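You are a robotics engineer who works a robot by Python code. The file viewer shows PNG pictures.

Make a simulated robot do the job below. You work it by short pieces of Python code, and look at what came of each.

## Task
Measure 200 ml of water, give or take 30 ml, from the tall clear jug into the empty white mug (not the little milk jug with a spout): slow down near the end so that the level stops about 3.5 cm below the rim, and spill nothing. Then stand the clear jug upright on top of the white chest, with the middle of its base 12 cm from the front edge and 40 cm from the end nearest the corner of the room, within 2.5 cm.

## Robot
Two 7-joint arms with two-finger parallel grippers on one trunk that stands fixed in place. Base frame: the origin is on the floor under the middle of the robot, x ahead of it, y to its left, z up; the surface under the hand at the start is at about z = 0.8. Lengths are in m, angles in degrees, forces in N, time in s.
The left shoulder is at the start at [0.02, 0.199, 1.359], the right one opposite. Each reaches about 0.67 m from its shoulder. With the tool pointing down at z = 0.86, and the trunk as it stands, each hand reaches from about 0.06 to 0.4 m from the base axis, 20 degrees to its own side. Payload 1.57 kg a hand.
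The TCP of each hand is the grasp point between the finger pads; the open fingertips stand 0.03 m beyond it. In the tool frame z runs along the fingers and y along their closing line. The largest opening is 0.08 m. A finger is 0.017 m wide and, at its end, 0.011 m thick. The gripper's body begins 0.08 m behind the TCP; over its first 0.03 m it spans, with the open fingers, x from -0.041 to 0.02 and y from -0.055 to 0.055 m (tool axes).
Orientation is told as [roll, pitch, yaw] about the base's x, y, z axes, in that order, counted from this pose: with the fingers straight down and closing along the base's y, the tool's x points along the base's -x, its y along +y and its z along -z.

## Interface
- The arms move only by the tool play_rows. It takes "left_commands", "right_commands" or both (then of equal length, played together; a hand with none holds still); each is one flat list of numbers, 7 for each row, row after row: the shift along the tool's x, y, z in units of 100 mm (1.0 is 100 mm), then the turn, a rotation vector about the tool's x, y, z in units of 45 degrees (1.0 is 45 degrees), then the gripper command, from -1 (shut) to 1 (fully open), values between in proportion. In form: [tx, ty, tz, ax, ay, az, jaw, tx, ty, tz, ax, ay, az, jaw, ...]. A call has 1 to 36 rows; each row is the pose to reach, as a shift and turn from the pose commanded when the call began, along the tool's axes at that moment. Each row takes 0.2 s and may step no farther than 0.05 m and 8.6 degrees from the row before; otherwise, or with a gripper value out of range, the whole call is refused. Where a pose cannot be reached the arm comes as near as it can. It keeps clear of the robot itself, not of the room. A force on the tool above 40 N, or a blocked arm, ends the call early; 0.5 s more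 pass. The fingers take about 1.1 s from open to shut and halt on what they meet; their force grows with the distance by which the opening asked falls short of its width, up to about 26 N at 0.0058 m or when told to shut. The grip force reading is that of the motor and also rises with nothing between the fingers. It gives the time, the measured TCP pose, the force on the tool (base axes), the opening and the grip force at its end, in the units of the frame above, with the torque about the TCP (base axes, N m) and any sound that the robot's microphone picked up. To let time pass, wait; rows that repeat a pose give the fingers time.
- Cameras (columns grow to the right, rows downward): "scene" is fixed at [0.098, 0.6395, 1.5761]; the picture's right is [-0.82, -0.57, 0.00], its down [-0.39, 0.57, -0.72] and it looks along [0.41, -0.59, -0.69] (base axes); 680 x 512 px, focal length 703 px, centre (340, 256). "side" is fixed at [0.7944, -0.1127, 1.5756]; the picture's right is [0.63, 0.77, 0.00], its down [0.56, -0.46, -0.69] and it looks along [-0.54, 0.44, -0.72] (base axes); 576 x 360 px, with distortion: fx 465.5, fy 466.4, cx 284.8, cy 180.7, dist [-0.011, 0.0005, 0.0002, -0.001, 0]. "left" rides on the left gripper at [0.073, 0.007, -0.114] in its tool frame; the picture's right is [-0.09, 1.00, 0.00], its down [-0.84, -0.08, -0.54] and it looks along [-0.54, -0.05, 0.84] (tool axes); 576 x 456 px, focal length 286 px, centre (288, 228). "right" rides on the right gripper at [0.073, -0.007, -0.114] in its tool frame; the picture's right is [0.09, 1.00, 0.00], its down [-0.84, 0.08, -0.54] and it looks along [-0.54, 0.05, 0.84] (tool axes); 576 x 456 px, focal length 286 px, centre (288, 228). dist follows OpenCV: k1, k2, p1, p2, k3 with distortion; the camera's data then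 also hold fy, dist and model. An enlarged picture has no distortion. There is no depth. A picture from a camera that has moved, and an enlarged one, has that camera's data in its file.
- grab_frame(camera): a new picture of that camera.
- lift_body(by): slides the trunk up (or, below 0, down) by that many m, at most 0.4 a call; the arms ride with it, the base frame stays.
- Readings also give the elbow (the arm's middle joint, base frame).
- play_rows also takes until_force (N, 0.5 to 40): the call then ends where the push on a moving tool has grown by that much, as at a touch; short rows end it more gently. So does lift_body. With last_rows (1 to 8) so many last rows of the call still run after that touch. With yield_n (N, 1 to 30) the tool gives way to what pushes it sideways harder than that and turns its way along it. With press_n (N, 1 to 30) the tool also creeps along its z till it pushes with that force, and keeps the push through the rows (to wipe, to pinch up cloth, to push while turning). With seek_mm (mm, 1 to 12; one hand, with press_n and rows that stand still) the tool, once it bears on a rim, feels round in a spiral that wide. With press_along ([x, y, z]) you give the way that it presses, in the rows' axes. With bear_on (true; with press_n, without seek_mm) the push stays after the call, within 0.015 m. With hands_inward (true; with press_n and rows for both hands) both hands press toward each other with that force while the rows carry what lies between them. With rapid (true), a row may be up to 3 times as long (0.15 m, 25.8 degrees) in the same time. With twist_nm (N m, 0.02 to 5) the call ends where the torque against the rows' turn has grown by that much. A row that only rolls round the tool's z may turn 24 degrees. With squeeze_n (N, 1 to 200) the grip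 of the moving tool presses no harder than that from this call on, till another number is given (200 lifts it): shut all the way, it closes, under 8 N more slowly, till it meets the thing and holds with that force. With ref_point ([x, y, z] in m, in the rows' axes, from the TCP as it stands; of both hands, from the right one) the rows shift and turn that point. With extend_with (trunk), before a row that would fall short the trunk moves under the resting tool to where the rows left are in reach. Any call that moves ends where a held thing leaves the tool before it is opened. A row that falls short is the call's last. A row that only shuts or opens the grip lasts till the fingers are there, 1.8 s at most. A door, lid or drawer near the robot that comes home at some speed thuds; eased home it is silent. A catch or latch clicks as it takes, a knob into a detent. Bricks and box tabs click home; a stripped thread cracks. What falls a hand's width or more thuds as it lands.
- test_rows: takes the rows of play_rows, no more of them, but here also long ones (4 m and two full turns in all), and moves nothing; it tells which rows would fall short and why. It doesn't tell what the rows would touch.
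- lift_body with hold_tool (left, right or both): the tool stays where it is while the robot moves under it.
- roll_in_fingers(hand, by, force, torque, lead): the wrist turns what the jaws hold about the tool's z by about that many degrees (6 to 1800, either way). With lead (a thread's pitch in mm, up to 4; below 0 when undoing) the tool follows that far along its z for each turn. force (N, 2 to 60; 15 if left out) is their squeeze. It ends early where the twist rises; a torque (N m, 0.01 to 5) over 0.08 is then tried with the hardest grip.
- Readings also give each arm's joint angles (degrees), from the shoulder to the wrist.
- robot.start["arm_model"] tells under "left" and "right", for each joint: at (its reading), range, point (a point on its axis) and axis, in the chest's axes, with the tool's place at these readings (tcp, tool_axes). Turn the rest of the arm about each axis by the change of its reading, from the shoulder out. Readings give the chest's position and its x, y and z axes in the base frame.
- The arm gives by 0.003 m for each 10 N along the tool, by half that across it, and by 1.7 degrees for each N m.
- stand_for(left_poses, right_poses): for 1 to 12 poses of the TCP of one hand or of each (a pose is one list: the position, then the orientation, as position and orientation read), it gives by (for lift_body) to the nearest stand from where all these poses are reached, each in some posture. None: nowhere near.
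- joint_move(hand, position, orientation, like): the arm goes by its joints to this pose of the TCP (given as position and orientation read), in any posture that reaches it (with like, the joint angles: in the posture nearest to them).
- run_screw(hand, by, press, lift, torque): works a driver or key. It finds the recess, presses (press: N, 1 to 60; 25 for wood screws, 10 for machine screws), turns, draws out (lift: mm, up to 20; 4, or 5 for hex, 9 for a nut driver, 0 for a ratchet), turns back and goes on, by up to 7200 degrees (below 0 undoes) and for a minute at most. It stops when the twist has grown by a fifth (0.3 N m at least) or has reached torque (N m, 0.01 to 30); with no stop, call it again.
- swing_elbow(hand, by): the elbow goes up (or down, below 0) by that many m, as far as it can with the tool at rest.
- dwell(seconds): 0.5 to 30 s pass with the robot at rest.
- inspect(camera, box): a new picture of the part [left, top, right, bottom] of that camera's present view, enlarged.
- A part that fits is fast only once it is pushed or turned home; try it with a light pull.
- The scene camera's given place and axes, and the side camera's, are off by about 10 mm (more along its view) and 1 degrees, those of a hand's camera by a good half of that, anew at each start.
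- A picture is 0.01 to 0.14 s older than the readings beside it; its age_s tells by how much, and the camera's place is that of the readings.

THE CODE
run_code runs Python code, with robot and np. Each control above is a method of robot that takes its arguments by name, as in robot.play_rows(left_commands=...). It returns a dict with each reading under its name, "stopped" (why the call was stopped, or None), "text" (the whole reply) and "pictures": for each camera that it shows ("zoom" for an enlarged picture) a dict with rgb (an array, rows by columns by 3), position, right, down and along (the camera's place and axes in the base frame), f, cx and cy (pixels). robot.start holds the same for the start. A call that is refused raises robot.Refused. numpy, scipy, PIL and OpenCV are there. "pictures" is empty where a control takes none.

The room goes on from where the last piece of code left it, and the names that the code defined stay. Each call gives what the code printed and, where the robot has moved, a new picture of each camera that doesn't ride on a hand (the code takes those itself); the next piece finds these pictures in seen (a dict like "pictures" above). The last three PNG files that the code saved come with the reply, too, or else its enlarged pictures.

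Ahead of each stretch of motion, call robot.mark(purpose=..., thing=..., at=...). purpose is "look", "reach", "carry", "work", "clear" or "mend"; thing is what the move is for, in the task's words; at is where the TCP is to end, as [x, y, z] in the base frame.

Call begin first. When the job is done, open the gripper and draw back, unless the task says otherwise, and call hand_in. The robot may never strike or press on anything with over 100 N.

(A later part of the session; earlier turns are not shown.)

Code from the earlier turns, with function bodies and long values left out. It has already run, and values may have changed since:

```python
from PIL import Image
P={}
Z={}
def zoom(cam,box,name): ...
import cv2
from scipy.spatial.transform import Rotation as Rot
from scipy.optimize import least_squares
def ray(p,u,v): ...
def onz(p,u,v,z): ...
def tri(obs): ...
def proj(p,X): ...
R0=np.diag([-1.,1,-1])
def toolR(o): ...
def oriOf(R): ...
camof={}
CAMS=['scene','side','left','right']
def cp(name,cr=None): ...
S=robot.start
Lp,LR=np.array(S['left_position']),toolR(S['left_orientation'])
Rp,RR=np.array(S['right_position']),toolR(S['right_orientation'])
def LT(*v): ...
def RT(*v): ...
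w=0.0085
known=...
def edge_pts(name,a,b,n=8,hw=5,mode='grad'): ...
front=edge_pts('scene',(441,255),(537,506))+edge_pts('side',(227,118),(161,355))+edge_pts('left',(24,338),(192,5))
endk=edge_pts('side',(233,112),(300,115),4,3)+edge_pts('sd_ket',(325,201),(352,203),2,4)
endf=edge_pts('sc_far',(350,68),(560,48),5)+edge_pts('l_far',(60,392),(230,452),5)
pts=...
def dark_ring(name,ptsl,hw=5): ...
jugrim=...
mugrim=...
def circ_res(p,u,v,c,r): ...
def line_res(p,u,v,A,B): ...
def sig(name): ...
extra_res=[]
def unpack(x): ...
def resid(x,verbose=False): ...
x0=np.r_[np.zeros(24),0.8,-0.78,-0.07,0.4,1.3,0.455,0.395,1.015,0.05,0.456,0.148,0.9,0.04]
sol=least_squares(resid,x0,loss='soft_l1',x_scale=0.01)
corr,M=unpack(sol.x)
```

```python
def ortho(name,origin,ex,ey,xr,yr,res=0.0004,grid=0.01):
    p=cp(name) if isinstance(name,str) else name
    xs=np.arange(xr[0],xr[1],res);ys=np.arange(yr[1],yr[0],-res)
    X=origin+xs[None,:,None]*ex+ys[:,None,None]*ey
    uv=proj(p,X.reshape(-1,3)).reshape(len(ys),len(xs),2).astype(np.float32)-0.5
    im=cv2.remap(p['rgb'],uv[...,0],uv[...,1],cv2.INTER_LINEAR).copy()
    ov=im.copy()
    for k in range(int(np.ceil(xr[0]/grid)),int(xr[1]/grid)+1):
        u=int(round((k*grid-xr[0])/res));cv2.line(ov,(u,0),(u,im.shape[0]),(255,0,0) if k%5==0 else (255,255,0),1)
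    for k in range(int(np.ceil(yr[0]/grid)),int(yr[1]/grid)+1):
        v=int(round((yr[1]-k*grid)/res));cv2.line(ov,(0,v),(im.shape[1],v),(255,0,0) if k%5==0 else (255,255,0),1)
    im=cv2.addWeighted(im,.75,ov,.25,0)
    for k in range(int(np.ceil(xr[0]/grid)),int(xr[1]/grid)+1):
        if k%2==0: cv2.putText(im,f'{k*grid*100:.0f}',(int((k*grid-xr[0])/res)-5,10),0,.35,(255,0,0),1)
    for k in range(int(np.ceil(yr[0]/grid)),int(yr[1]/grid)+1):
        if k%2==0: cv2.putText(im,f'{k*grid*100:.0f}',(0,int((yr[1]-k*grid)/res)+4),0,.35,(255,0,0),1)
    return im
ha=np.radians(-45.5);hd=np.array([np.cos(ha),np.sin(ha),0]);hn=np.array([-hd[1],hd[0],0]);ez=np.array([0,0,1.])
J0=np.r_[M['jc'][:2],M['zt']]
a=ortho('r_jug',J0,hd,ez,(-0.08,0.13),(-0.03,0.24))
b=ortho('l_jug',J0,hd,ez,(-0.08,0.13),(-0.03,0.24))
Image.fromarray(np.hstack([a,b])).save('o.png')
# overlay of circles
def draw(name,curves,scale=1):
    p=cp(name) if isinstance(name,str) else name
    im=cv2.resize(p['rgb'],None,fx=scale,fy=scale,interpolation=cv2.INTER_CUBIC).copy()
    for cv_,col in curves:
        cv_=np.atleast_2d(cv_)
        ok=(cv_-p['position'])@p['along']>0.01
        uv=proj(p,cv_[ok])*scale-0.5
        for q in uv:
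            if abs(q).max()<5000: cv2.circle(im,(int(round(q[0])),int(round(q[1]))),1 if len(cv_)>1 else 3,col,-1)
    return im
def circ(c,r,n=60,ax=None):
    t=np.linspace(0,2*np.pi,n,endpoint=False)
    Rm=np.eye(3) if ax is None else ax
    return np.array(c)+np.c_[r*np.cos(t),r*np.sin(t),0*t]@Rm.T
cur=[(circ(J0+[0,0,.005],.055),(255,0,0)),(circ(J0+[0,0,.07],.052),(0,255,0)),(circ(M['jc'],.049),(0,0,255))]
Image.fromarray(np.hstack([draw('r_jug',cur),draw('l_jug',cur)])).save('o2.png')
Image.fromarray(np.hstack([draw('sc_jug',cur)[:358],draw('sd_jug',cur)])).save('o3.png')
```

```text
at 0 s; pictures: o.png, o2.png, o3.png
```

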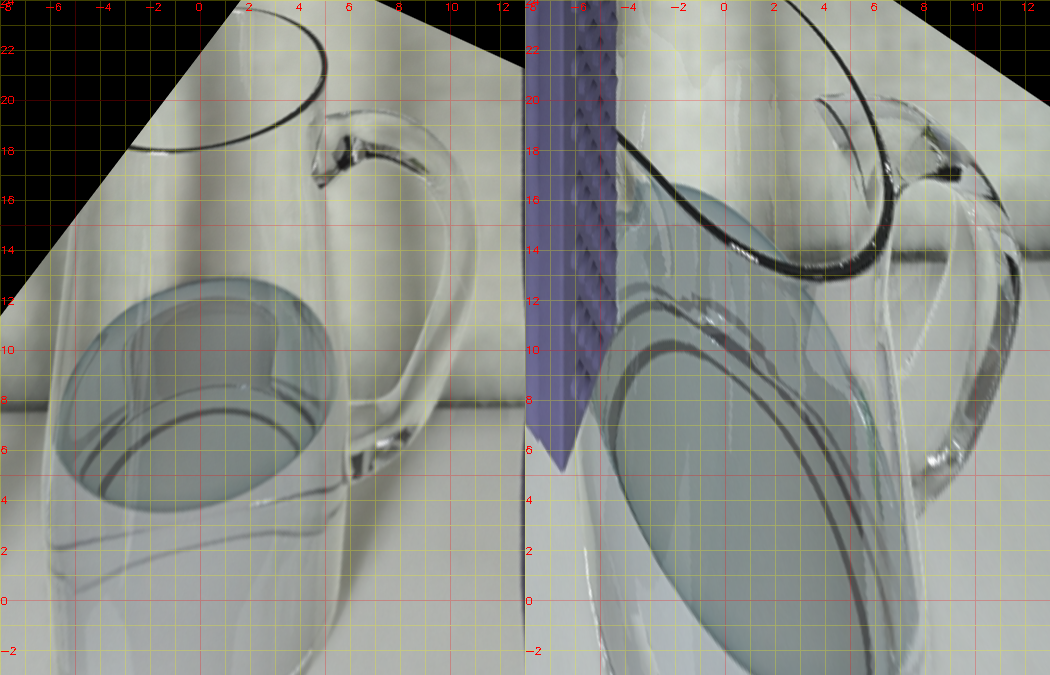

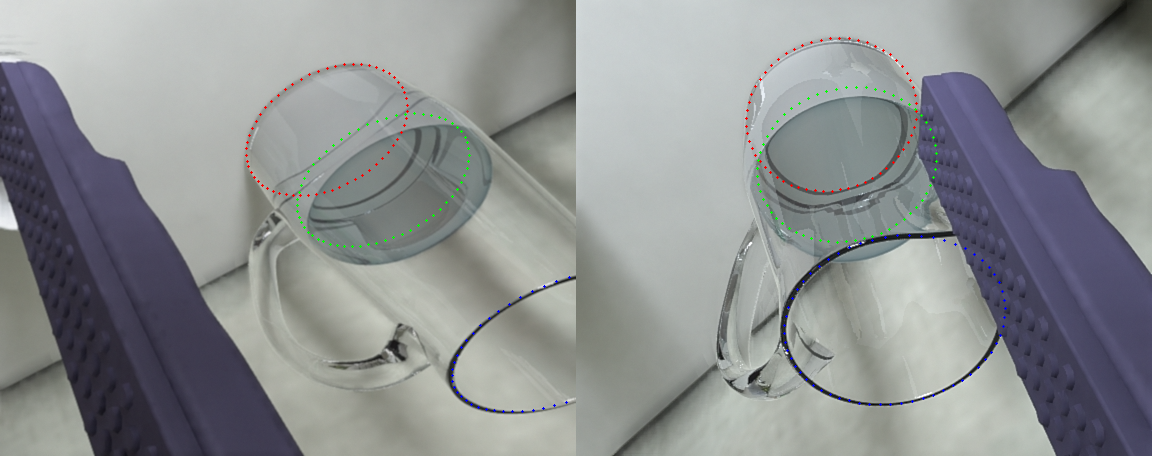

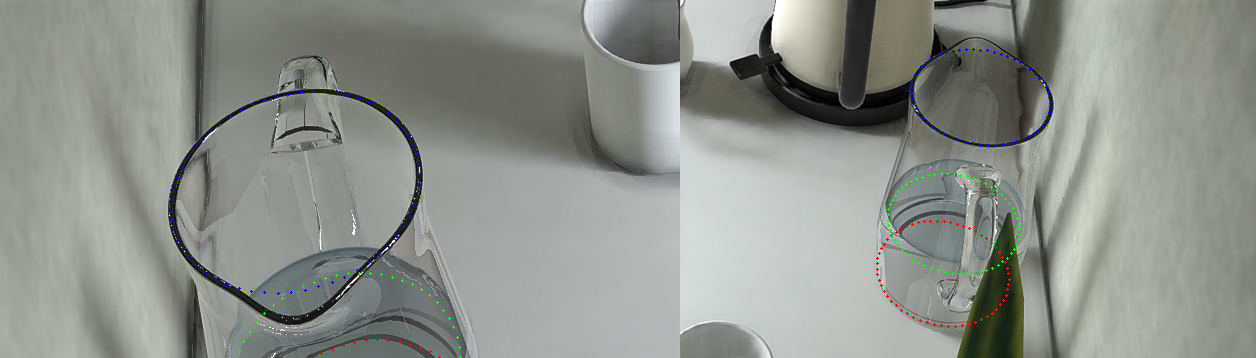

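```python
AM=robot.start['arm_model']
def fk(hand,q,chest=np.array([0,0,1.36]),full=False):
    m=AM[hand];R=np.eye(3);t=np.zeros(3);ptsj=[];axs=[]
    for i in range(7):
        p0=np.array(m['point'][i]);a0=np.array(m['axis'][i]);a0=a0/np.linalg.norm(a0)
        ptsj.append(R@p0+t+chest);axs.append(R@a0)
        Ri=Rot.from_rotvec(a0*np.radians(q[i]-m['at'][i])).as_matrix()
        t=R@(p0-Ri@p0)+t;R=R@Ri
    pos=R@np.array(m['tcp'])+t+chest
    Rt=R@np.array(m['tool_axes']).T
    if full: return pos,Rt,np.array(ptsj),np.array(axs)
    return pos,Rt
m=AM['left'];pp=np.array(m['point'])
print('upper',np.linalg.norm(pp[3]-pp[1]),'fore',np.linalg.norm(pp[5]-pp[3]))
q=np.array(m['at']);
for e in [2,10,20,30,40]:
    q[3]=e;_,_,pj,_=fk('left',q,full=True);print(e,np.linalg.norm(pj[5]-pj[1]))
def ik(hand,pos,R,q0,chest,iters=60):
    q=np.array(q0,float);lo,hi=np.array(AM[hand]['range']).T
    for it in range(iters):
        p,Rt,pj,ax=fk(hand,q,chest,True)
        err=np.r_[pos-p,0.2*Rot.from_matrix(R@Rt.T).as_rotvec()]
        if np.linalg.norm(err)<2e-4: break
        J=np.vstack([np.cross(ax,p-pj).T,0.2*ax.T])
        for _ in range(3):
            dq=np.degrees(J.T@np.linalg.solve(J@J.T+1e-4*np.eye(6),err))
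            blk=((q<=lo+1e-6)&(dq<0))|((q>=hi-1e-6)&(dq>0))
            if not blk.any(): break
            J[:,blk]=0
        dq*=min(1,15/max(1e-9,abs(dq).max()))
        q=np.clip(q+dq,lo,hi)
    return q,np.linalg.norm(err),pj
RJ0=np.c_[hd,hn,ez]
def gripR(e,tilt,camtop=True):
    e=np.radians(e)
    z=np.array([0,np.cos(e),-np.sin(e)]);x=np.array([0,np.sin(e),np.cos(e)])*(1 if camtop else -1)
    return Rot.from_euler('y',tilt,degrees=True).as_matrix()@np.c_[x,np.cross(z,x),z]
for e in [45,50,55,60]:
  for tilt,bar in [(0,(.103,0,.143)),(6,(.102,0,.13)),(11,(.1005,0,.12)),(15,(.098,0,.11))]:
    G=gripR(e,tilt);tcp=J0+RJ0@(np.array(bar)-0.008*G[:,2]);Rg=RJ0@G
    wr=tcp-0.21*Rg[:,2]
    print(e,tilt,tcp,wr,round(np.linalg.norm(wr[:2]-[0.0194,0.198]),3),oriOf(Rg))
# plant
print('leaf',tri([(cp('scene'),124,11),(cp('side'),453,273)]),tri([(cp('scene'),124,11),(cp('side'),483,331)]),tri([(cp('scene'),124,11),(cp('side'),396,213)]))
print('pot',tri([(cp('sc_far'),262,277),(cp('r_far'),381,400)]))
print('green',tri([(cp('l_far'),267,234),(cp('r_far'),208,226)]))
print('kettle handle',tri([(cp('l_ket'),235,262),(cp('sd_ket'),247,175)]),tri([(cp('l_ket'),196,225),(cp('sd_ket'),238,295)]))
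print('milk',onz(cp('sd_ket'),62,283,M['zt']))
print('mug handle',tri([(cp('r_far'),432,122),(cp('sd_mug'),190,275)]))
```

```text
upper 0.24063761135782577 fore 0.22231635117552645
2 0.4608162372377703
10 0.4627929018798201
20 0.46209798217986886
30 0.4578917774430335
40 0.45020645485996746
45 0 [0.5283 0.3279 0.9438] [0.4224 0.2238 1.0923] 0.404 [   0.    45.  -135.5]
45 6 [0.528  0.3282 0.9307] [0.433  0.2131 1.0784] 0.414 [  -8.4545   44.687  -141.4674]
45 11 [0.5273 0.3289 0.9207] [0.4412 0.2046 1.0664] 0.422 [ -15.3707   43.9568 -146.3027]
45 15 [0.5258 0.3304 0.9106] [0.4468 0.1989 1.054 ] 0.427 [ -20.7536   43.0795 -150.0108]
50 0 [0.5286 0.3283 0.9442] [0.4324 0.2337 1.1051] 0.415 [   0.    40.  -135.5]
50 6 [0.5284 0.3285 0.9312] [0.4439 0.2219 1.0912] 0.425 [  -7.8124   39.7371 -140.5126]
50 11 [0.5277 0.3292 0.9211] [0.4529 0.2127 1.079 ] 0.434 [ -14.238    39.1223 -144.5963]
50 15 [0.5262 0.3307 0.911 ] [0.4592 0.2064 1.0664] 0.44 [ -19.279    38.3808 -147.7529]
55 0 [0.529  0.3287 0.9447] [0.4431 0.2442 1.1167] 0.426 [   0.    35.  -135.5]
55 6 [0.5288 0.3289 0.9316] [0.4555 0.2316 1.1027] 0.437 [  -7.3116   34.7805 -139.6861]
55 11 [0.5282 0.3296 0.9215] [0.4653 0.2217 1.0904] 0.446 [ -13.3491   34.2662 -143.11  ]
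55 15 [0.5267 0.331  0.9114] [0.472  0.2148 1.0776] 0.453 [ -18.1132   33.6441 -145.7721]
60 0 [0.5295 0.3291 0.945 ] [0.4546 0.2555 1.1269] 0.439 [   0.    30.  -135.5]
60 6 [0.5293 0.3293 0.932 ] [0.4677 0.2421 1.1129] 0.45 [  -6.9198   29.819  -138.9536]
60 11 [0.5286 0.3299 0.9219] [0.4781 0.2316 1.1004] 0.46 [ -12.6504   29.3941 -141.7866]
60 15 [0.5272 0.3314 0.9118] [0.4853 0.2242 1.0875] 0.467 [ -17.1921   28.8791 -143.9988]
leaf (array([0.724 , 0.1672, 1.2122]), [0.0073, 0.0073]) (array([0.7674, 0.1442, 1.1941]), [0.0012, 0.0012]) (array([0.6645, 0.1854, 1.2323]), [0.0293, 0.0293])
pot (array([0.7282, 0.0781, 0.9269]), [0.0005, 0.0005])
green (array([ 0.5631, -0.0696,  0.8929]), [0.0009, 0.0009])
kettle handle (array([0.2992, 0.4335, 1.0157]), [0.0067, 0.0067]) (array([0.3077, 0.4355, 0.879 ]), [0.0011, 0.0011])
milk [0.1117 0.3669 0.7951]
mug handle (array([0.4773, 0.0965, 0.8588]), [0.0011, 0.0011])
at 0 s; pictures: none, as the robot has not moved
```

```python
def RJ(alpha,theta=0):
    return Rot.from_euler('z',alpha,degrees=True).as_matrix()@Rot.from_euler('y',-theta,degrees=True).as_matrix()
LIP=np.array([-0.062,0,0.211])
e_=np.array([np.cos(M['th']),np.sin(M['th']),0]);g_=np.array([-e_[1],e_[0],0]);C0=np.r_[M['C'],M['zt']]
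TGT=C0+0.4*e_+0.12*g_;print('target',TGT)
def interp(A,B,n):
    (pa,Ra),(pb,Rb)=A,B;rv=Rot.from_matrix(Rb@Ra.T).as_rotvec()
    return [(pa+(pb-pa)*t,Rot.from_rotvec(rv*t).as_matrix()@Ra) for t in np.linspace(0,1,n+1)[1:]]
def seq(e,tilt,camtop,dz,alpha=-115,bar=(.102,0,.13),ap=-90):
    G=gripR(e,tilt,camtop);gp=np.array(bar)-0.008*G[:,2]
    def hand(o,R): return (o+R@gp,R@G)
    def bylip(l,R): return hand(l-R@LIP,R)
    g=hand(J0,RJ(-45.5));pre=(g[0]-0.08*g[1][:,2],g[1])
    hdp=RJ(alpha)[:,0];lip=M['mc']+0.012*hdp+[0,0,0.028]
    K=[('start',(Lp+[0,0,dz],LR)),('pre',pre),('grasp',g),('lift',hand(J0+[0,0,.05],RJ(-45.5))),('mid',hand(np.array([.36,.26,.92]),RJ(-85))),
       ('t20',bylip(lip+0.03*hdp+[0,0,.16],RJ(alpha,20))),('t50',bylip(lip+[0,0,.05],RJ(alpha,50))),('t70',bylip(lip,RJ(alpha,70))),('b20',bylip(lip+0.03*hdp+[0,0,.16],RJ(alpha,20))),
       ('place',hand(TGT,RJ(ap)))]
    q=np.array(AM['left']['at']);ch=np.array([0,0,1.36+dz])
    for (n0,A),(n1,B) in zip(K[:-1],K[1:]):
        worst=0
        for p_,R_ in interp(A,B,15):
            q,er,pj=ik('left',p_,R_,q,ch);worst=max(worst,er)
        print(f'{n1:6s}',q.round(0),f'err {worst:.4f}','tcp',B[0].round(3),'elb',pj[3].round(3),'wr',pj[5].round(3))
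for ct in [False,True]:
    print('camtop',ct);seq(55,6,ct,-0.18)
```

```text
target [0.2953 0.2236 0.7951]
camtop False
pre    [ 72.  29. -59.  70.  31. -99.  69.] err 0.0000 tcp [0.501 0.292 0.997] elb [0.234 0.295 1.125] wr [0.428 0.195 1.168]
grasp  [ 69.  24. -61.  46.  29. -79.  63.] err 0.0002 tcp [0.529 0.329 0.932] elb [0.238 0.275 1.111] wr [0.455 0.232 1.103]
lift   [ 74.  26. -60.  51.  31. -87.  61.] err 0.0000 tcp [0.529 0.329 0.982] elb [0.24  0.283 1.132] wr [0.455 0.232 1.153]
mid    [  76.   39.  -61.  130.   56. -115.   76.] err 0.0000 tcp [0.364 0.157 1.057] elb [0.217 0.332 1.143] wr [0.246 0.129 1.228]
t20    [ 74.  17. -60. 115.  58. -92.  64.] err 0.0000 tcp [ 0.36  -0.035  1.066] elb [0.249 0.248 1.126] wr [0.268 0.053 1.232]
t50    [ 52.  34. -43. 111.  77. -68.  48.] err 0.0000 tcp [0.38  0.008 1.048] elb [0.196 0.319 1.068] wr [0.321 0.167 1.171]
t70    [ 41.  37. -31.  99.  99. -62.  30.] err 0.0002 tcp [0.395 0.041 1.049] elb [0.169 0.33  1.044] wr [0.352 0.232 1.124]
b20    [ 74.  18. -60. 115.  59. -91.  64.] err 0.0000 tcp [ 0.36  -0.035  1.066] elb [0.25  0.249 1.129] wr [0.268 0.053 1.232]
place  [  58.   37.  -85.  144.   27. -112.   91.] err 0.0000 tcp [0.291 0.121 0.932] elb [0.196 0.321 1.071] wr [0.17  0.103 1.103]
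camtop True
pre    [  87.   33.  -88.   70.   52.  -90. -100.] err 0.0000 tcp [0.501 0.292 0.997] elb [0.235 0.306 1.171] wr [0.428 0.195 1.168]
grasp  [  80.   26.  -90.   46.   51.  -73. -109.] err 0.0002 tcp [0.529 0.329 0.932] elb [0.242 0.282 1.14 ] wr [0.456 0.232 1.103]
lift   [  86.   29.  -88.   51.   53.  -79. -111.] err 0.0000 tcp [0.529 0.329 0.982] elb [0.242 0.291 1.164] wr [0.456 0.232 1.153]
mid    [  95.   44.  -82.  130.   64. -101.  -95.] err 0.0000 tcp [0.364 0.157 1.057] elb [0.209 0.346 1.199] wr [0.246 0.129 1.228]
t20    [  89.   23.  -76.  115.   67.  -77. -109.] err 0.0000 tcp [ 0.36  -0.035  1.066] elb [0.25  0.269 1.181] wr [0.269 0.053 1.233]
t50    [  69.   44.  -65.  111.   86.  -51. -129.] err 0.0000 tcp [0.38  0.008 1.048] elb [0.201 0.347 1.122] wr [0.321 0.167 1.171]
t70    [  55.   47.  -54.   99.  115.  -47. -155.] err 0.0002 tcp [0.395 0.041 1.049] elb [0.174 0.361 1.09 ] wr [0.352 0.232 1.124]
b20    [  90.   23.  -77.  115.   68.  -76. -108.] err 0.0000 tcp [ 0.36  -0.035  1.066] elb [0.25  0.27  1.185] wr [0.269 0.053 1.233]
place  [  77.   36. -103.  144.   35. -103.  -75.] err 0.0000 tcp [0.291 0.121 0.932] elb [0.222 0.318 1.126] wr [0.17  0.103 1.103]
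at 0 s; pictures: none, as the robot has not moved
```

```python
CMD={'left':(Lp.copy(),LR.copy()),'right':(Rp.copy(),RR.copy())}
JAW={'left':1.,'right':1.}
def jaw(wd): return wd/0.04-1
def rows(hand,poses,jaws=None):
    p0,Rc=CMD[hand];out=[]
    for i,(p,R) in enumerate(poses):
        j=JAW[hand] if jaws is None else (jaws[i] if np.ndim(jaws) else jaws)
        out+=list(Rc.T@(p-p0)/0.1)+list(np.degrees(Rot.from_matrix(Rc.T@R).as_rotvec())/45)+[float(j)]
    return [float(v) for v in out]
def ease(n): 
    t=np.linspace(0,1,n+1)[1:];return 0.5-0.5*np.cos(np.pi*t)
def path(A,B,n,s=None):
    (pa,Ra),(pb,Rb)=A,B;rv=Rot.from_matrix(Rb@Ra.T).as_rotvec()
    return [(pa+(pb-pa)*t,Rot.from_rotvec(rv*t).as_matrix()@Ra) for t in (ease(n) if s is None else s)]
LAST={}
def show(r,h='left'):
    LAST.update(r)
    print('t',r['clock'],'stopped',r['stopped'],'chest',r.get('chest position'))
    print(' ',{k[len(h)+1:]:v for k,v in r.items() if k.startswith(h)})
def play(left=None,right=None,lj=None,rj=None,quiet=False,**kw):
    a={}
    if left is not None: a['left_commands']=rows('left',left,lj)
    if right is not None: a['right_commands']=rows('right',right,rj)
    r=robot.play_rows(**a,**kw)
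    for h,ps,j in(('left',left,lj),('right',right,rj)):
        if ps is not None:
            CMD[h]=ps[-1]
            if j is not None: JAW[h]=float(np.ravel(j)[-1])
    LAST.update(r)
    if not quiet or r['stopped']: show(r)
    return r
def meas(r,h='left'): return np.array(r[h+'_position']),toolR(r[h+'_orientation'])
G=gripR(57,7,False);BAR=np.array([0.102,0,0.127]);gp=BAR-0.003*G[:,2]
grasp=(J0+RJ(-45.5)@gp,RJ(-45.5)@G)
pre=(grasp[0]-0.11*grasp[1][:,2],grasp[1])
DZ=0.19
hi=(pre[0]+[0,0,DZ],pre[1])
print(grasp[0],oriOf(grasp[1]),pre[0],hi[0])
rp=(np.array([0.25,-0.23,1.16]),toolR([0,-15,45]))
n=14
Lpath=path(CMD['left'],hi,n);Rpath=path(CMD['right'],rp,n)
lj=1+(jaw(0.036)-1)*ease(n)
print(robot.test_rows(left_commands=rows('left',Lpath,lj),right_commands=rows('right',Rpath))['text'])
print(robot.stand_for(left_poses=[list(map(float,np.r_[grasp[0],oriOf(grasp[1])])),list(map(float,np.r_[pre[0],oriOf(pre[1])]))])['text'])
q=np.array(AM['left']['at'])
for p_,R_ in Lpath: q,er,pj=ik('left',p_,R_,q,np.array([0,0,1.36]))
print(q,er)
for p_,R_ in path(pre,grasp,8): 
    q,er,pj=ik('left',p_,R_,q,np.array([0,0,1.36-DZ]));print(q.round(0),round(er,4))
```

```text
[0.5307 0.3312 0.9246] [  8.3291 -32.7231  39.9749] [0.4958 0.2812 1.0162] [0.4958 0.2812 1.2062]
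every row is in reach
by: None
[  77.0239   27.1335  -59.6263   68.4779   34.5104 -104.6752   67.4181] 8.017629551074608e-05
[  77.   27.  -60.   68.   34. -104.   67.] 0.0
[  76.   27.  -60.   66.   34. -101.   67.] 0.0
[ 75.  27. -60.  63.  33. -98.  66.] 0.0
[ 74.  26. -61.  58.  33. -93.  64.] 0.0
[ 73.  25. -61.  52.  32. -88.  63.] 0.0
[ 72.  24. -62.  46.  32. -83.  61.] 0.0001
[ 72.  22. -62.  41.  31. -80.  60.] 0.0
[ 72.  21. -62.  39.  31. -78.  59.] 0.0002
at 0 s; pictures: scene, side
```

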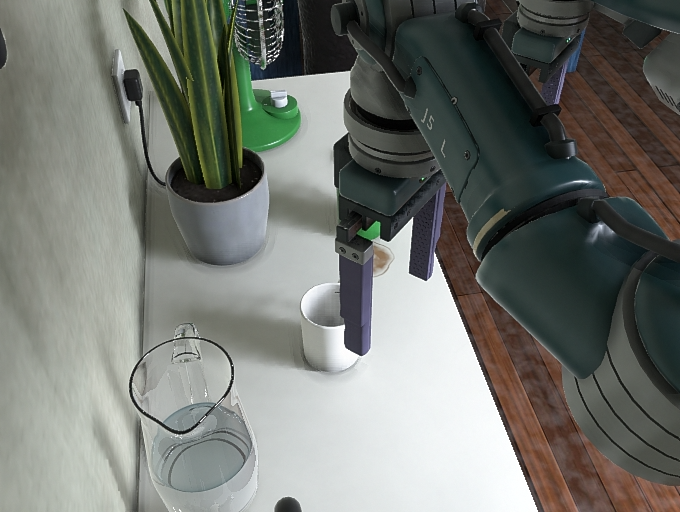

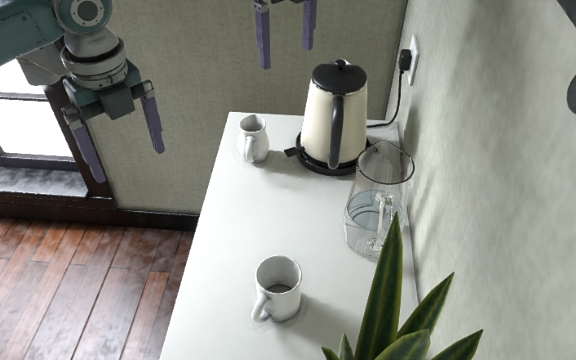

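```python
def gr(e,tilt,bar=BAR,back=0.003):
    G=gripR(e,tilt,False);gp=np.array(bar)-back*G[:,2]
    return (J0+RJ(-45.5)@gp,RJ(-45.5)@G)
for e,tilt in [(57,7),(54,7),(50,7),(45,7),(40,7),(55,0),(50,0)]:
    g=gr(e,tilt);pr=(g[0]-0.11*g[1][:,2],g[1])
    print('==',e,tilt,robot.stand_for(left_poses=[list(map(float,np.r_[g[0],oriOf(g[1])]))])['text'])
    for dz in [0.19,0.25]:
        ps=path(CMD['left'],(pr[0]+[0,0,dz],pr[1]),12)+path((pr[0]+[0,0,dz],pr[1]),(g[0]+[0,0,dz],g[1]),6)
        print(dz,robot.test_rows(left_commands=rows('left',ps))['text'])
```

```text
== 57 7 by: None
0.19 every row is in reach
0.25 left hand would fall short: row 1, 2, 3, 4, 5, 6, 7, 8, 9, 10, 11, 12, 13, 14 (row 1: the arm would meet the robot's body; short by 0.003 m and 1.0 degrees; another posture of the arm reaches the last pose; with extend_with the robot looks for a place from which the rows are in reach)
== 54 7 by: -0.3
0.19 every row is in reach
0.25 left hand would fall short: row 1, 2, 3, 4, 5, 6, 7, 8, 9, 10, 11, 12, 13, 14, 15 (row 1: the arm would meet the robot's body; short by 0.003 m and 1.0 degrees; another posture of the arm reaches the last pose; with extend_with the robot looks for a place from which the rows are in reach)
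== 50 7 by: -0.3
0.19 left hand would fall short: row 2 (row 2: the arm would meet the robot's body; short by 0.011 m and 3.0 degrees; another posture of the arm reaches the last pose; with extend_with the robot looks for a place from which the rows are in reach)
0.25 left hand would fall short: row 1, 2, 3, 4, 5, 6, 7, 8, 9, 10, 11, 12, 13, 14, 15 (row 1: the arm would meet the robot's body; short by 0.003 m and 1.0 degrees; another posture of the arm reaches the last pose; with extend_with the robot looks for a place from which the rows are in reach)
== 45 7 by: -0.3
0.19 left hand would fall short: row 2, 3, 4, 5, 6 (row 2: the arm would meet the robot's body; short by 0.012 m and 3.0 degrees; another posture of the arm reaches the last pose; with extend_with the robot looks for a place from which the rows are in reach)
0.25 left hand would fall short: row 1, 2, 3, 4, 5, 6, 7, 8, 9, 10, 11, 12, 13, 14, 15 (row 1: the arm would meet the robot's body; short by 0.003 m and 1.0 degrees; another posture of the arm reaches the last pose; with extend_with the robot looks for a place from which the rows are in reach)
== 40 7 by: -0.3
0.19 left hand would fall short: row 2, 3, 4, 5, 6, 7, 8, 9, 10, 11, 12, 13 (row 2: the arm would meet the robot's body; short by 0.012 m and 4.0 degrees; another posture of the arm reaches the last pose; with extend_with the robot looks for a place from which the rows are in reach)
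0.25 left hand would fall short: row 1, 2, 3, 4, 5, 6, 7, 8, 9, 10, 11, 12, 13, 14, 15 (row 1: the arm would meet the robot's body; short by 0.003 m and 1.0 degrees; another posture of the arm reaches the last pose; with extend_with the robot looks for a place from which the rows are in reach)
== 55 0 by: -0.2
0.19 every row is in reach
0.25 left hand would fall short: row 1, 2, 3, 4, 5, 6, 7, 8, 9, 10, 11, 12, 13, 14 (row 1: the arm would meet the robot's body; short by 0.003 m and 1.0 degrees; another posture of the arm reaches the last pose; with extend_with the robot looks for a place from which the rows are in reach)
== 50 0 by: -0.3
0.19 left hand would fall short: row 2 (row 2: the arm would meet the robot's body; short by 0.011 m and 3.0 degrees; another posture of the arm reaches the last pose; with extend_with the robot looks for a place from which the rows are in reach)
0.25 left hand would fall short: row 2, 3, 4, 5, 6, 7, 8, 9, 10, 11, 12, 13, 14, 15 (row 2: the arm would meet the robot's body; short by 0.014 m and 4.0 degrees; another posture of the arm reaches the last pose; with extend_with the robot looks for a place from which the rows are in reach)
at 0 s; pictures: scene, side
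```

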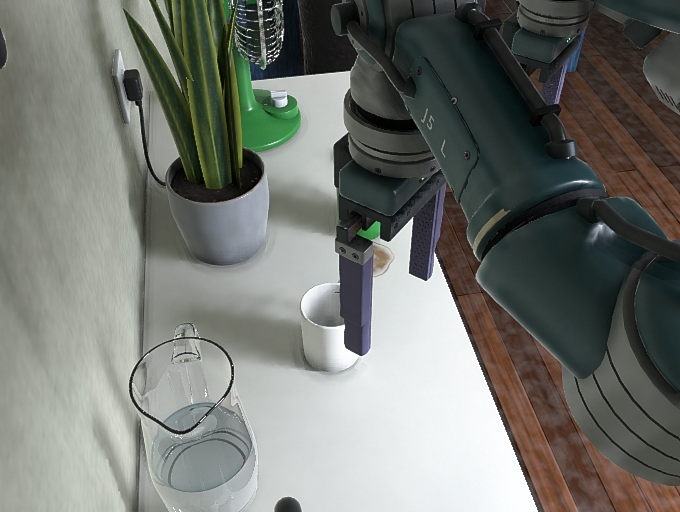

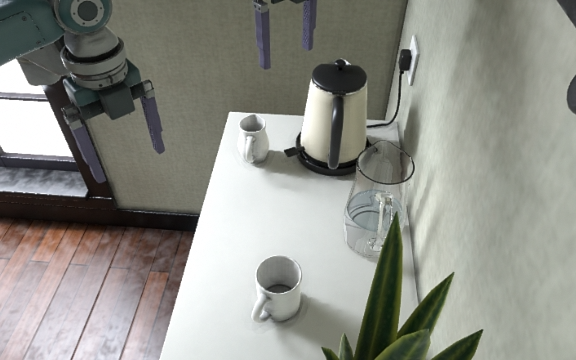

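```python
zoom('scene',[0,0,130,110],'sc_w')
zoom('side',[480,0,576,140],'sd_w')
print(tri([(cp('scene'),5,55),(cp('side'),569,95)]))
for n,u,v in [('scene',140,505),('scene',146,200),('side',415,300),('left',300,283),('left',460,135)]:
    X=onz(cp(n),u,v,M['zt']);print(n,(X-C0)@e_,(X-C0)@g_)
```

```text
sc_w (512, 680, 3) {'position': array([0.098 , 0.6395, 1.5761]), 'right': array([-0.8236, -0.5672,  0.    ]), 'down': array([-0.3924,  0.5697, -0.7222]), 'along': array([ 0.4096, -0.5948, -0.6917]), 'f': 3273.8, 'cx': 1582.5, 'cy': 1191.6, 'age_s': 0.089}
sd_w (358, 576, 3) {'position': array([ 0.7944, -0.1127,  1.5756]), 'right': array([0.6348, 0.7727, 0.    ]), 'down': array([ 0.5575, -0.458 , -0.6924]), 'along': array([-0.535 ,  0.4395, -0.7215]), 'f': 1183.9, 'cx': -172.5, 'cy': 462.1, 'age_s': 0.07}
(array([0.6713, 0.3679, 1.2765]), [0.0193, 0.0193])
scene 0.3771114623997631 0.44681176855904736
scene 0.9353573541070866 0.4511663427618237
side 0.5290275036434885 0.44489723640380274
left 0.6034550318926415 0.4619105511676939
left 0.1595285838689049 0.4497393734234685
at 0 s; pictures: sc_w.png, sd_w.png
```

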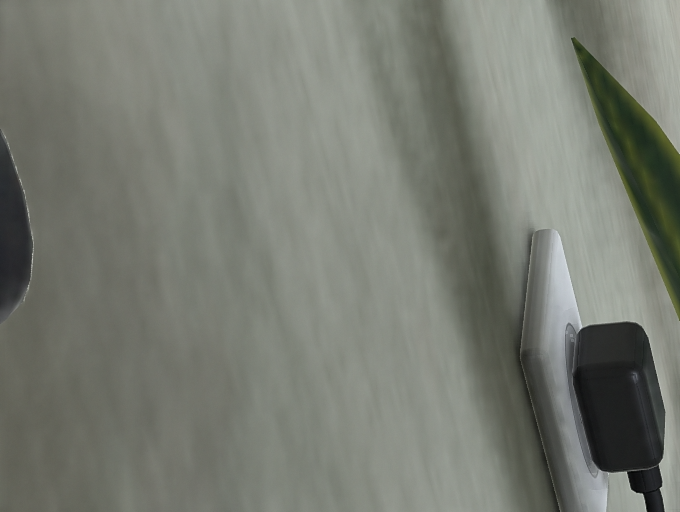

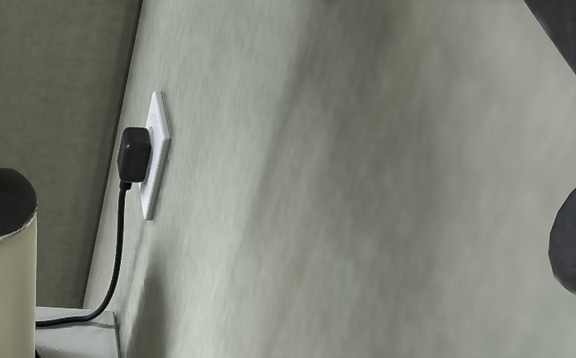

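```python
robot.mark(purpose='reach',thing='tall clear jug',at=[float(v) for v in hi[0]])
r=play(left=Lpath,right=Rpath,lj=lj);show(r,'right')
def snap(cam,name,save=True):
    p=robot.grab_frame(camera=cam)['pictures'][cam];Z[name]=p;camof[name]=cam
    if save: Image.fromarray(p['rgb']).save(name+'.png')
    return p
def zm(cam,box,name,save=True):
    p=robot.inspect(camera=cam,box=[int(v) for v in box])['pictures']['zoom'];Z[name]=p;camof[name]=cam
    if save: Image.fromarray(p['rgb']).save(name+'.png')
    return p
snap('left','l1');snap('right','r1')
r1=r
```

```text
t 3.6 stopped None chest [-0.0006, -0.0007, 1.3577]
  {'position': [0.4958, 0.2801, 1.206], 'orientation': [8.6, -33.0, 39.8], 'contact_force': [0.0, 0.5, 0.3], 'moment': [0.0, 0.02, -0.01], 'width': 0.0359, 'grasp_force': 0.0, 'joint angles': [81.5, 28.7, -68.1, 68.3, 41.4, -102.2, 71.0], 'elbow': [0.2414, 0.2928, 1.3352], "joints allow a turn about the tool's z of": [200.0, -150.0]}
t 3.6 stopped None chest [-0.0006, -0.0007, 1.3577]
  {'position': [0.2483, -0.228, 1.1604], 'orientation': [0.1, -15.1, 44.9], 'contact_force': [-0.4, -0.1, 0.5], 'moment': [0.0, 0.0, 0.02], 'width': 0.0798, 'grasp_force': 0.1, 'joint angles': [74.2, 85.5, -72.1, 141.3, -91.8, 77.5, -168.9], 'elbow': [0.0634, -0.4339, 1.3526], "joints allow a turn about the tool's z of": [340.0, 0.0]}
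at 4 s; pictures: scene, side, l1.png, r1.png
```

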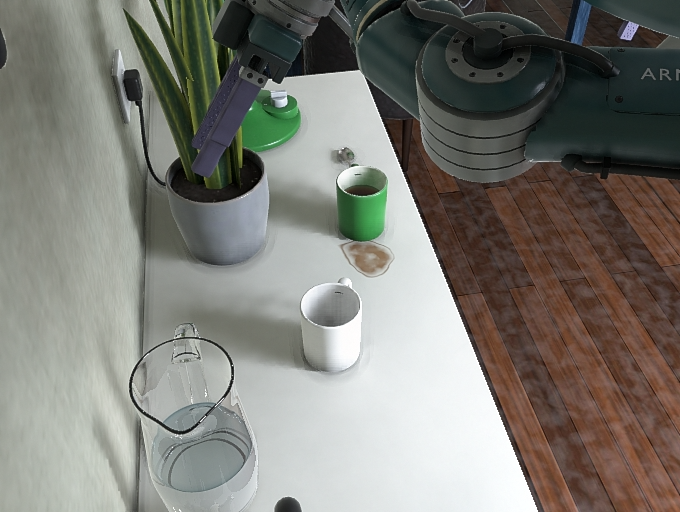

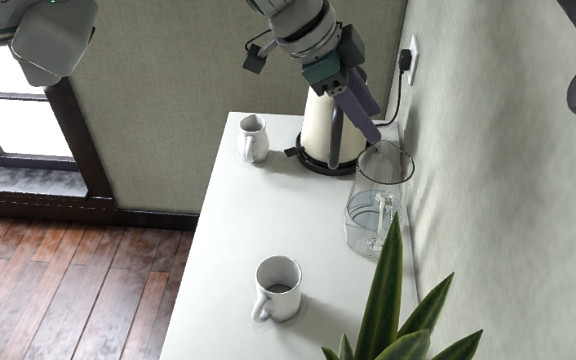

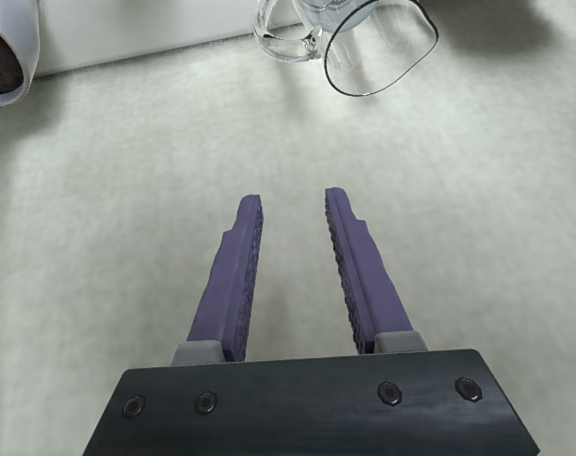

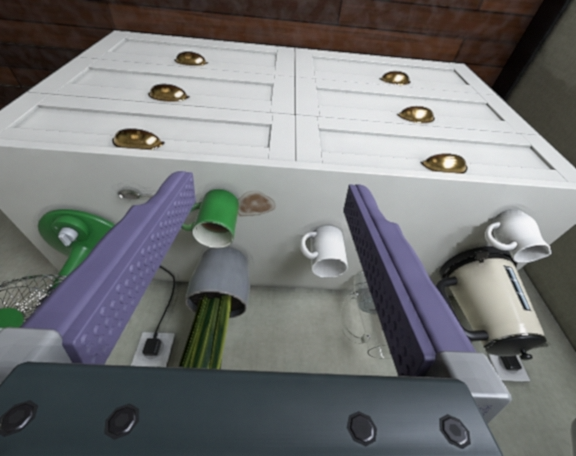

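```python
zm('scene',[280,268,390,382],'sc_mug1');zm('left',[235,0,455,110],'l1_jug');zm('right',[285,205,405,300],'r1_mug')
snap('scene','sc1',False);snap('side','sd1',False)
zm('side',[235,243,331,303],'sd_mug1',False)
cur=[(circ(M['jc'],M['jr']),(0,0,255)),(circ(M['mc'],M['mr']),(255,0,0))]
Image.fromarray(draw('l1_jug',cur)).save('l1_jug.png');Image.fromarray(draw('r1_mug',cur)).save('r1_mug.png')
```

```text
at 4 s; pictures: sc_mug1.png, l1_jug.png, r1_mug.png
```

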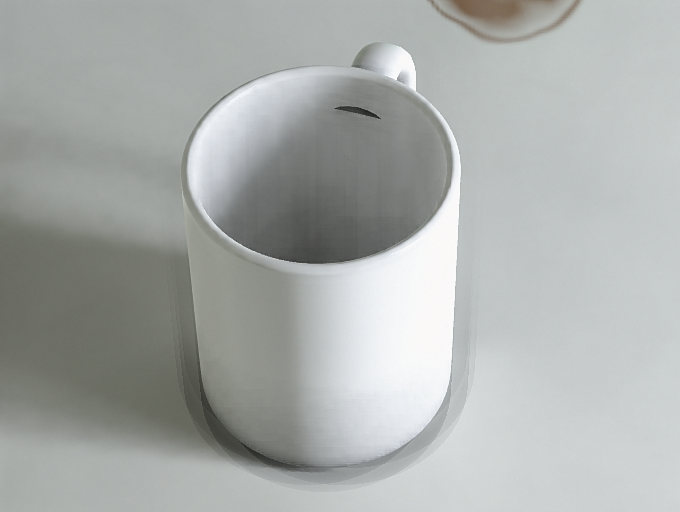

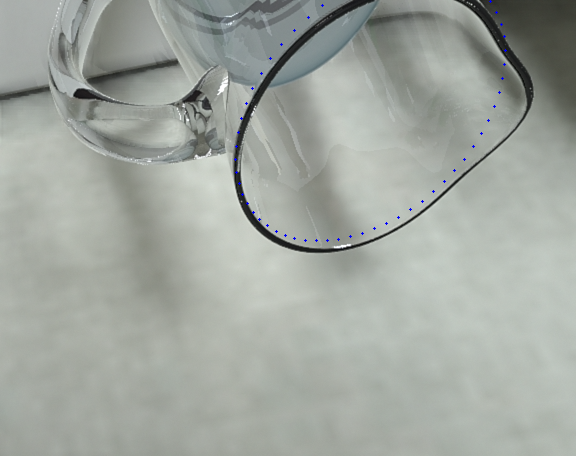

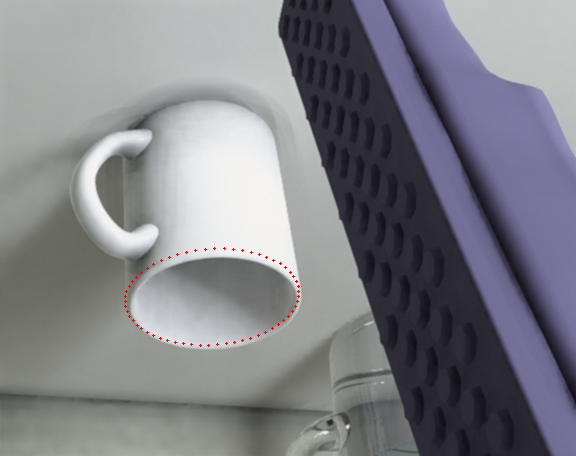

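```python
robot.mark(purpose='reach',thing='tall clear jug',at=[float(v) for v in pre[0]])
r=robot.lift_body(by=-DZ);show(r)
for h in CMD: CMD[h]=(CMD[h][0]-[0,0,DZ],CMD[h][1])
r2=r
snap('left','l2');snap('right','r2',False);snap('scene','sc2',False);snap('side','sd2',False)
zm('left',[230,30,430,230],'l2_h');zm('left',[300,30,576,300],'l2_jug')
```

```text
t 6.3 stopped None chest [0.0017, -0.0007, 1.1732]
  {'position': [0.4961, 0.2804, 1.0175], 'orientation': [8.6, -33.0, 39.8], 'contact_force': [-0.2, 0.3, 0.5], 'moment': [-0.01, -0.01, -0.01], 'width': 0.0359, 'grasp_force': 0.0, 'joint angles': [81.9, 29.0, -69.8, 68.5, 42.5, -101.4, 71.9], 'elbow': [0.2393, 0.2933, 1.1473]}
at 6 s; pictures: scene, side, l2.png, l2_h.png, l2_jug.png
```

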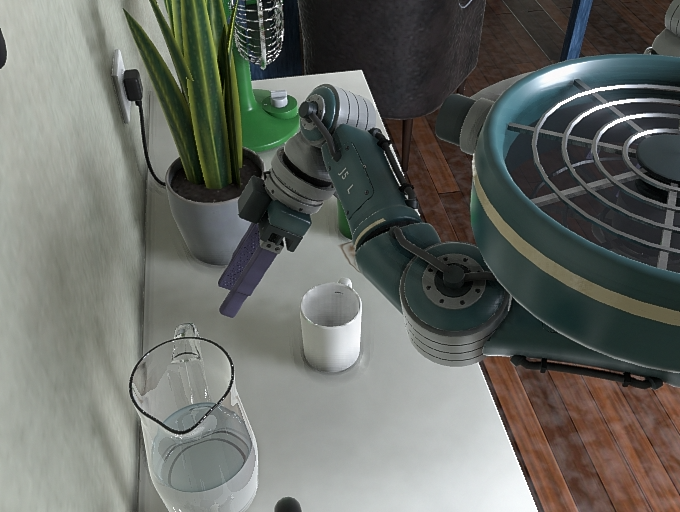

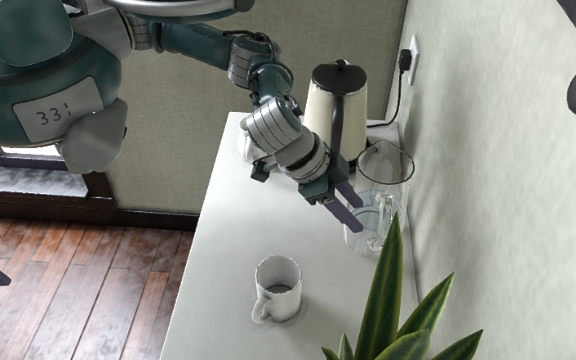

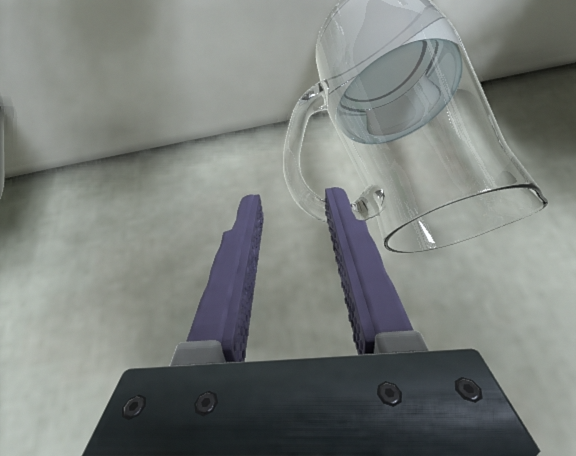

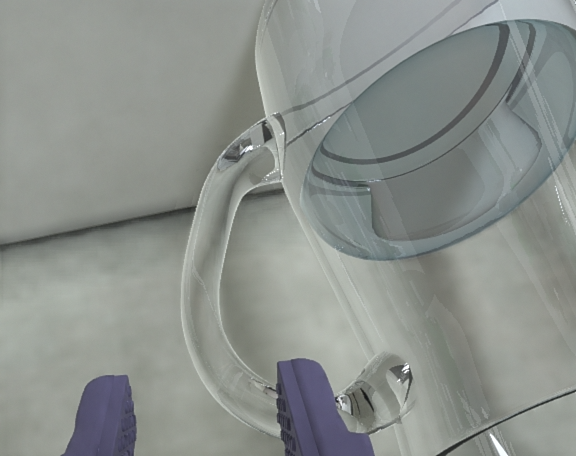

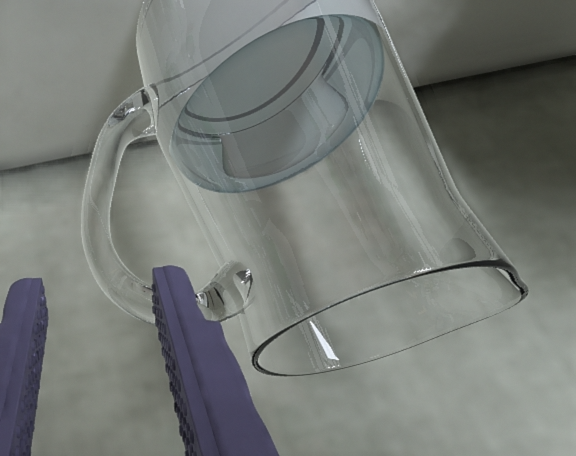

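```python
def snapdark(name,lst,hw=6):
    g=cv2.GaussianBlur(Z[name]['rgb'].astype(np.float32).mean(2),(0,0),1.2);out=[]
    a=np.array(lst,float)
    for i,c in enumerate(a):
        d=a[min(i+1,len(a)-1)]-a[max(i-1,0)];d/=np.linalg.norm(d);nn=np.array([-d[1],d[0]]);s=np.arange(-hw,hw+.01,.25)
        q=c-.5+s[:,None]*nn
        pr=cv2.remap(g,q[:,0].astype(np.float32)[None],q[:,1].astype(np.float32)[None],cv2.INTER_LINEAR,borderMode=cv2.BORDER_REPLICATE)[0]
        out.append((name,*(c+s[np.argmin(pr)]*nn)))
    return out
jugrim=[x for x in jugrim if not(x[0]=='r_jug' and x[1]>=530 and x[2]>400)]
jugrim+=snapdark('l1_jug',[(355,6),(315,30),(272,77),(245,125),(237,170),(245,208),(272,239),(315,250),(365,242),(410,219)])
jugrim+=snapdark('l2_jug',[(390,281),(350,294),(300,318),(268,341),(255,362),(268,373),(300,374),(350,367),(400,351)])
mugrim+=[('sc_mug1',u,v) for u,v in [(181,170),(192,128),(222,96),(265,73),(315,66),(420,96),(449,127),(461,165)]]
mugrim+=[('r1_mug',u,v) for u,v in [(126,310),(137,331),(165,345),(205,349),(250,341),(285,322),(300,298)]]
front+=edge_pts('r1',(10,147),(170,157),3,4)+edge_pts('r1',(220,160),(330,168),3,4)+edge_pts('r1',(385,172),(570,187),4,4)
pts['spout']+=[('l2_jug',525,290),('l1_jug',530,88)]
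def ex1(C,m,add):
    X,_=tri([(C(n),u,v) for n,u,v in pts['stain_tip']]);add('stainz',[(X[2]-m['zt'])/0.001])
extra_res[:]=[ex1]
pts['stain_tip']+=[('sc1',344,243)]
print(np.array([x[1:] for x in front[-10:]]).round(1).tolist())
sol=least_squares(resid,sol.x,loss='soft_l1',x_scale=0.01)
resid(sol.x,True);corr,M=unpack(sol.x)
for c in CAMS: print(c,np.degrees(corr[c][:3]),corr[c][3:]*1000)
print(M)
for k,ob in pts.items(): print(k,tri([(cp(n),u,v) for n,u,v in ob]))
```

```text
[[10.6, 146.7], [90.5, 152.8], [170.4, 159.0], [220.3, 162.7], [275.3, 167.0], [330.3, 171.2], [385.3, 175.2], [447.2, 177.6], [508.7, 184.5], [570.4, 189.0]]
ksc_lf [-0.8  0.7]
ksc_lf [-0.5  1.1]
kl_mug [0.1 0.3]
kl_mug [0.3 1.3]
kl_jug [-1.   0.5]
kl_jug [-0.9  1.8]
kr_far [ 1.6 -0.2]
kr_far [1.7 0.5]
kr_far [-1.  -0.7]
kr_far [-1.3 -0.6]
ksd_rf [-0.6  0.1]
ksd_rf [-0.4  0.3]
ksd_lf [-0.7  0.8]
ksd_lf [0.7 0.7]
stain_tip [-2.1  0.2  0.4  0.4 -0.7  1.1]
fanknob [-0.  -0.2  0.1 -0.2]
ketknob [ 0.  -0.  -0.2 -0. ]
lever [-0.2  0.   0.3  0.2]
hinge [-0.2  0.1  0.4  0.2]
spout [ 4.1  2.1 -0.5  0.8 -3.2  2.4  0.5  3.9]
hroot [-0.5  0.3 -1.  -0.6  0.5  0.4  0.3 -0.1]
front [-0.5 -0.6 -0.4 -0.3 -0.2 -0.1  0.1  0.3  0.2  0.1 -0.   0.1 -0.1 -0.2 -0.4 -0.5  0.1  0.1  0.2  0.1  0.1  0.1  0.1  0.1  0.7  0.6  0.4  0.4  0.2  0.1  0.1
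  1.3 -0.1 -0.1]
endk [ 0.5  0.3  0.3  0.2 -0.3 -0.4]
endf [ 0.   0.   0.   0.1  0.1 -0.1 -0.1 -0.1 -0.1 -0.1]
jug [-0.4 -1.  -0.5 -0.1 -0.1 -0.3 -0.7 -0.9 -0.7 -0.1  0.3  0.   1.   1.5  0.6  0.  -0.4 -0.6 -0.1 -0.1  0.2  0.6  1.2  1.1 -0.1 -0.5 -0.6 -0.5 -0.8 -0.6 -0.2
  0.2  0.7  0.5 -0.2 -0.2  0.  -0.5 -1.1 -0.4  0.7  1.   0.2  0.1  0.4  0.7  0.4 -0.7 -0.5 -0.3  1.   2.3  0.   1.   0.8  0.9]
mug [-0.1 -0.2  0.3  0.4 -0.2 -0.5  0.5  0.2 -0.1 -0.4 -0.5 -0.4  0.1  0.2  0.3 -0.4 -0.5  0.8  0.2 -0.3 -0.9  0.   0.2  0.   0.1 -0.4 -0.5 -0.2  0.2 -0.3  0.7
  0.9  0.7  0.5  0.5  0.7]
stainz [1.5]
scene [-0.3476 -1.0042  0.0696] [-1.6792 13.1932  2.4077]
side [-0.03    0.2484 -0.1934] [ 8.9586 -2.0453  0.6594]
left [-0.1529  0.1005  0.2152] [-3.281  -3.7271 -3.6248]
right [-0.7786  0.3441  0.6615] [6.0765 1.2611 5.6809]
{'zt': np.float64(0.8022024721000179), 'th': np.float64(-0.7847092145877157), 'C': array([-0.0653,  0.4208]), 'Ln': np.float64(1.2867422325308961), 'jc': array([0.4602, 0.4068, 1.0101]), 'jr': np.float64(0.04917196353906925), 'mc': array([0.4596, 0.1663, 0.8943]), 'mr': np.float64(0.03973330471083977)}
stain_tip (array([ 0.5674, -0.0129,  0.8037]), [0.0038, 0.0011, 0.0032])
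fanknob (array([ 0.883 , -0.2493,  0.8522]), [0.0003, 0.0003])
ketknob (array([0.2095, 0.5354, 1.0397]), [0.0001, 0.0001])
lever (array([0.1908, 0.4215, 0.8372]), [0.0004, 0.0004])
hinge (array([0.262 , 0.4845, 1.0149]), [0.0003, 0.0003])
spout (array([0.4158, 0.4505, 1.0071]), [0.0037, 0.0015, 0.0021, 0.003])
hroot (array([0.4954, 0.3725, 0.9792]), [0.0005, 0.0016, 0.0007, 0.0005])
at 6 s; pictures: none, as the robot has not moved
```

```python
pts['stain_tip']=pts['stain_tip'][:2];pts['spout']=pts['spout'][:2]
sol=least_squares(resid,sol.x,loss='soft_l1',x_scale=0.01)
rr=resid(sol.x);corr,M=unpack(sol.x);print('rms',rr.std(),abs(rr).max())
for c in CAMS: print(c,np.degrees(corr[c][:3]),corr[c][3:]*1000)
print(M)
for k,ob in pts.items(): print(k,tri([(cp(n),u,v) for n,u,v in ob]))
J0=np.r_[M['jc'][:2],M['zt']]
a=ortho('l2_jug',J0,hd,ez,(-0.08,0.13),(-0.03,0.24))
b=ortho('r_jug',J0,hd,ez,(-0.08,0.13),(-0.03,0.24))
Image.fromarray(np.hstack([a,b])).save('o.png')
# handle azimuth from the views along the handle
for n,lst in [('sd_h',[(292,110),(290,170),(283,230),(268,290)]),('sc_jug',[(305,58)])]:
    for u,v in lst:
        o,d=ray(cp(n),u,v)
        for rr_ in [0.10]:
            a_=d[0]**2+d[1]**2;b_=2*((o-J0)[:2]@d[:2]);c_=((o-J0)[:2]**2).sum()-rr_**2
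            ts=np.roots([a_,b_,c_]).real;t=ts.min() if n=='sd_h' else ts.max()
            X=o+t*d-J0;print(n,u,v,X,np.degrees(np.arctan2(X[1],X[0])))
```

```text
rms 0.5613935891230463 1.8949760566294156
scene [-0.2212 -0.739   0.2814] [-4.5394 14.683   4.2807]
side [ 0.1205  0.3509 -0.1241] [ 7.2936 -0.6474  1.7331]
left [-0.1601  0.0212  0.212 ] [-2.9118 -3.496  -5.0085]
right [-0.8658  0.5677  0.7291] [5.6394 0.7847 7.4441]
{'zt': np.float64(0.8010739461894156), 'th': np.float64(-0.7853822514740714), 'C': array([-0.0685,  0.4237]), 'Ln': np.float64(1.2957576519155194), 'jc': array([0.46  , 0.4061, 1.0109]), 'jr': np.float64(0.04900043688443299), 'mc': array([0.4585, 0.1661, 0.896 ]), 'mr': np.float64(0.039452193792164865)}
stain_tip (array([ 0.5695, -0.012 ,  0.8007]), [0.0005, 0.0005])
fanknob (array([ 0.8697, -0.2414,  0.8607]), [0.0011, 0.0011])
ketknob (array([0.2091, 0.536 , 1.0403]), [0.0, 0.0])
lever (array([0.1905, 0.4217, 0.8387]), [0.0008, 0.0008])
hinge (array([0.2617, 0.4848, 1.0157]), [0.0004, 0.0004])
spout (array([0.4176, 0.4505, 1.0109]), [0.0012, 0.0012])
hroot (array([0.495 , 0.372 , 0.9803]), [0.0009, 0.0019, 0.0007, 0.0006])
sd_h 292 110 [ 0.0667 -0.0745  0.2139] -48.19189977919226
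sd_h 290 170 [ 0.07   -0.0714  0.181 ] -45.58153531778199
sd_h 283 230 [ 0.0721 -0.0693  0.1456] -43.83394420384212
sd_h 268 290 [ 0.0723 -0.0691  0.1074] -43.71571282816389
sc_jug 305 58 [ 0.0711 -0.0703  0.1735] -44.66032467248848
at 6 s; pictures: o.png
```

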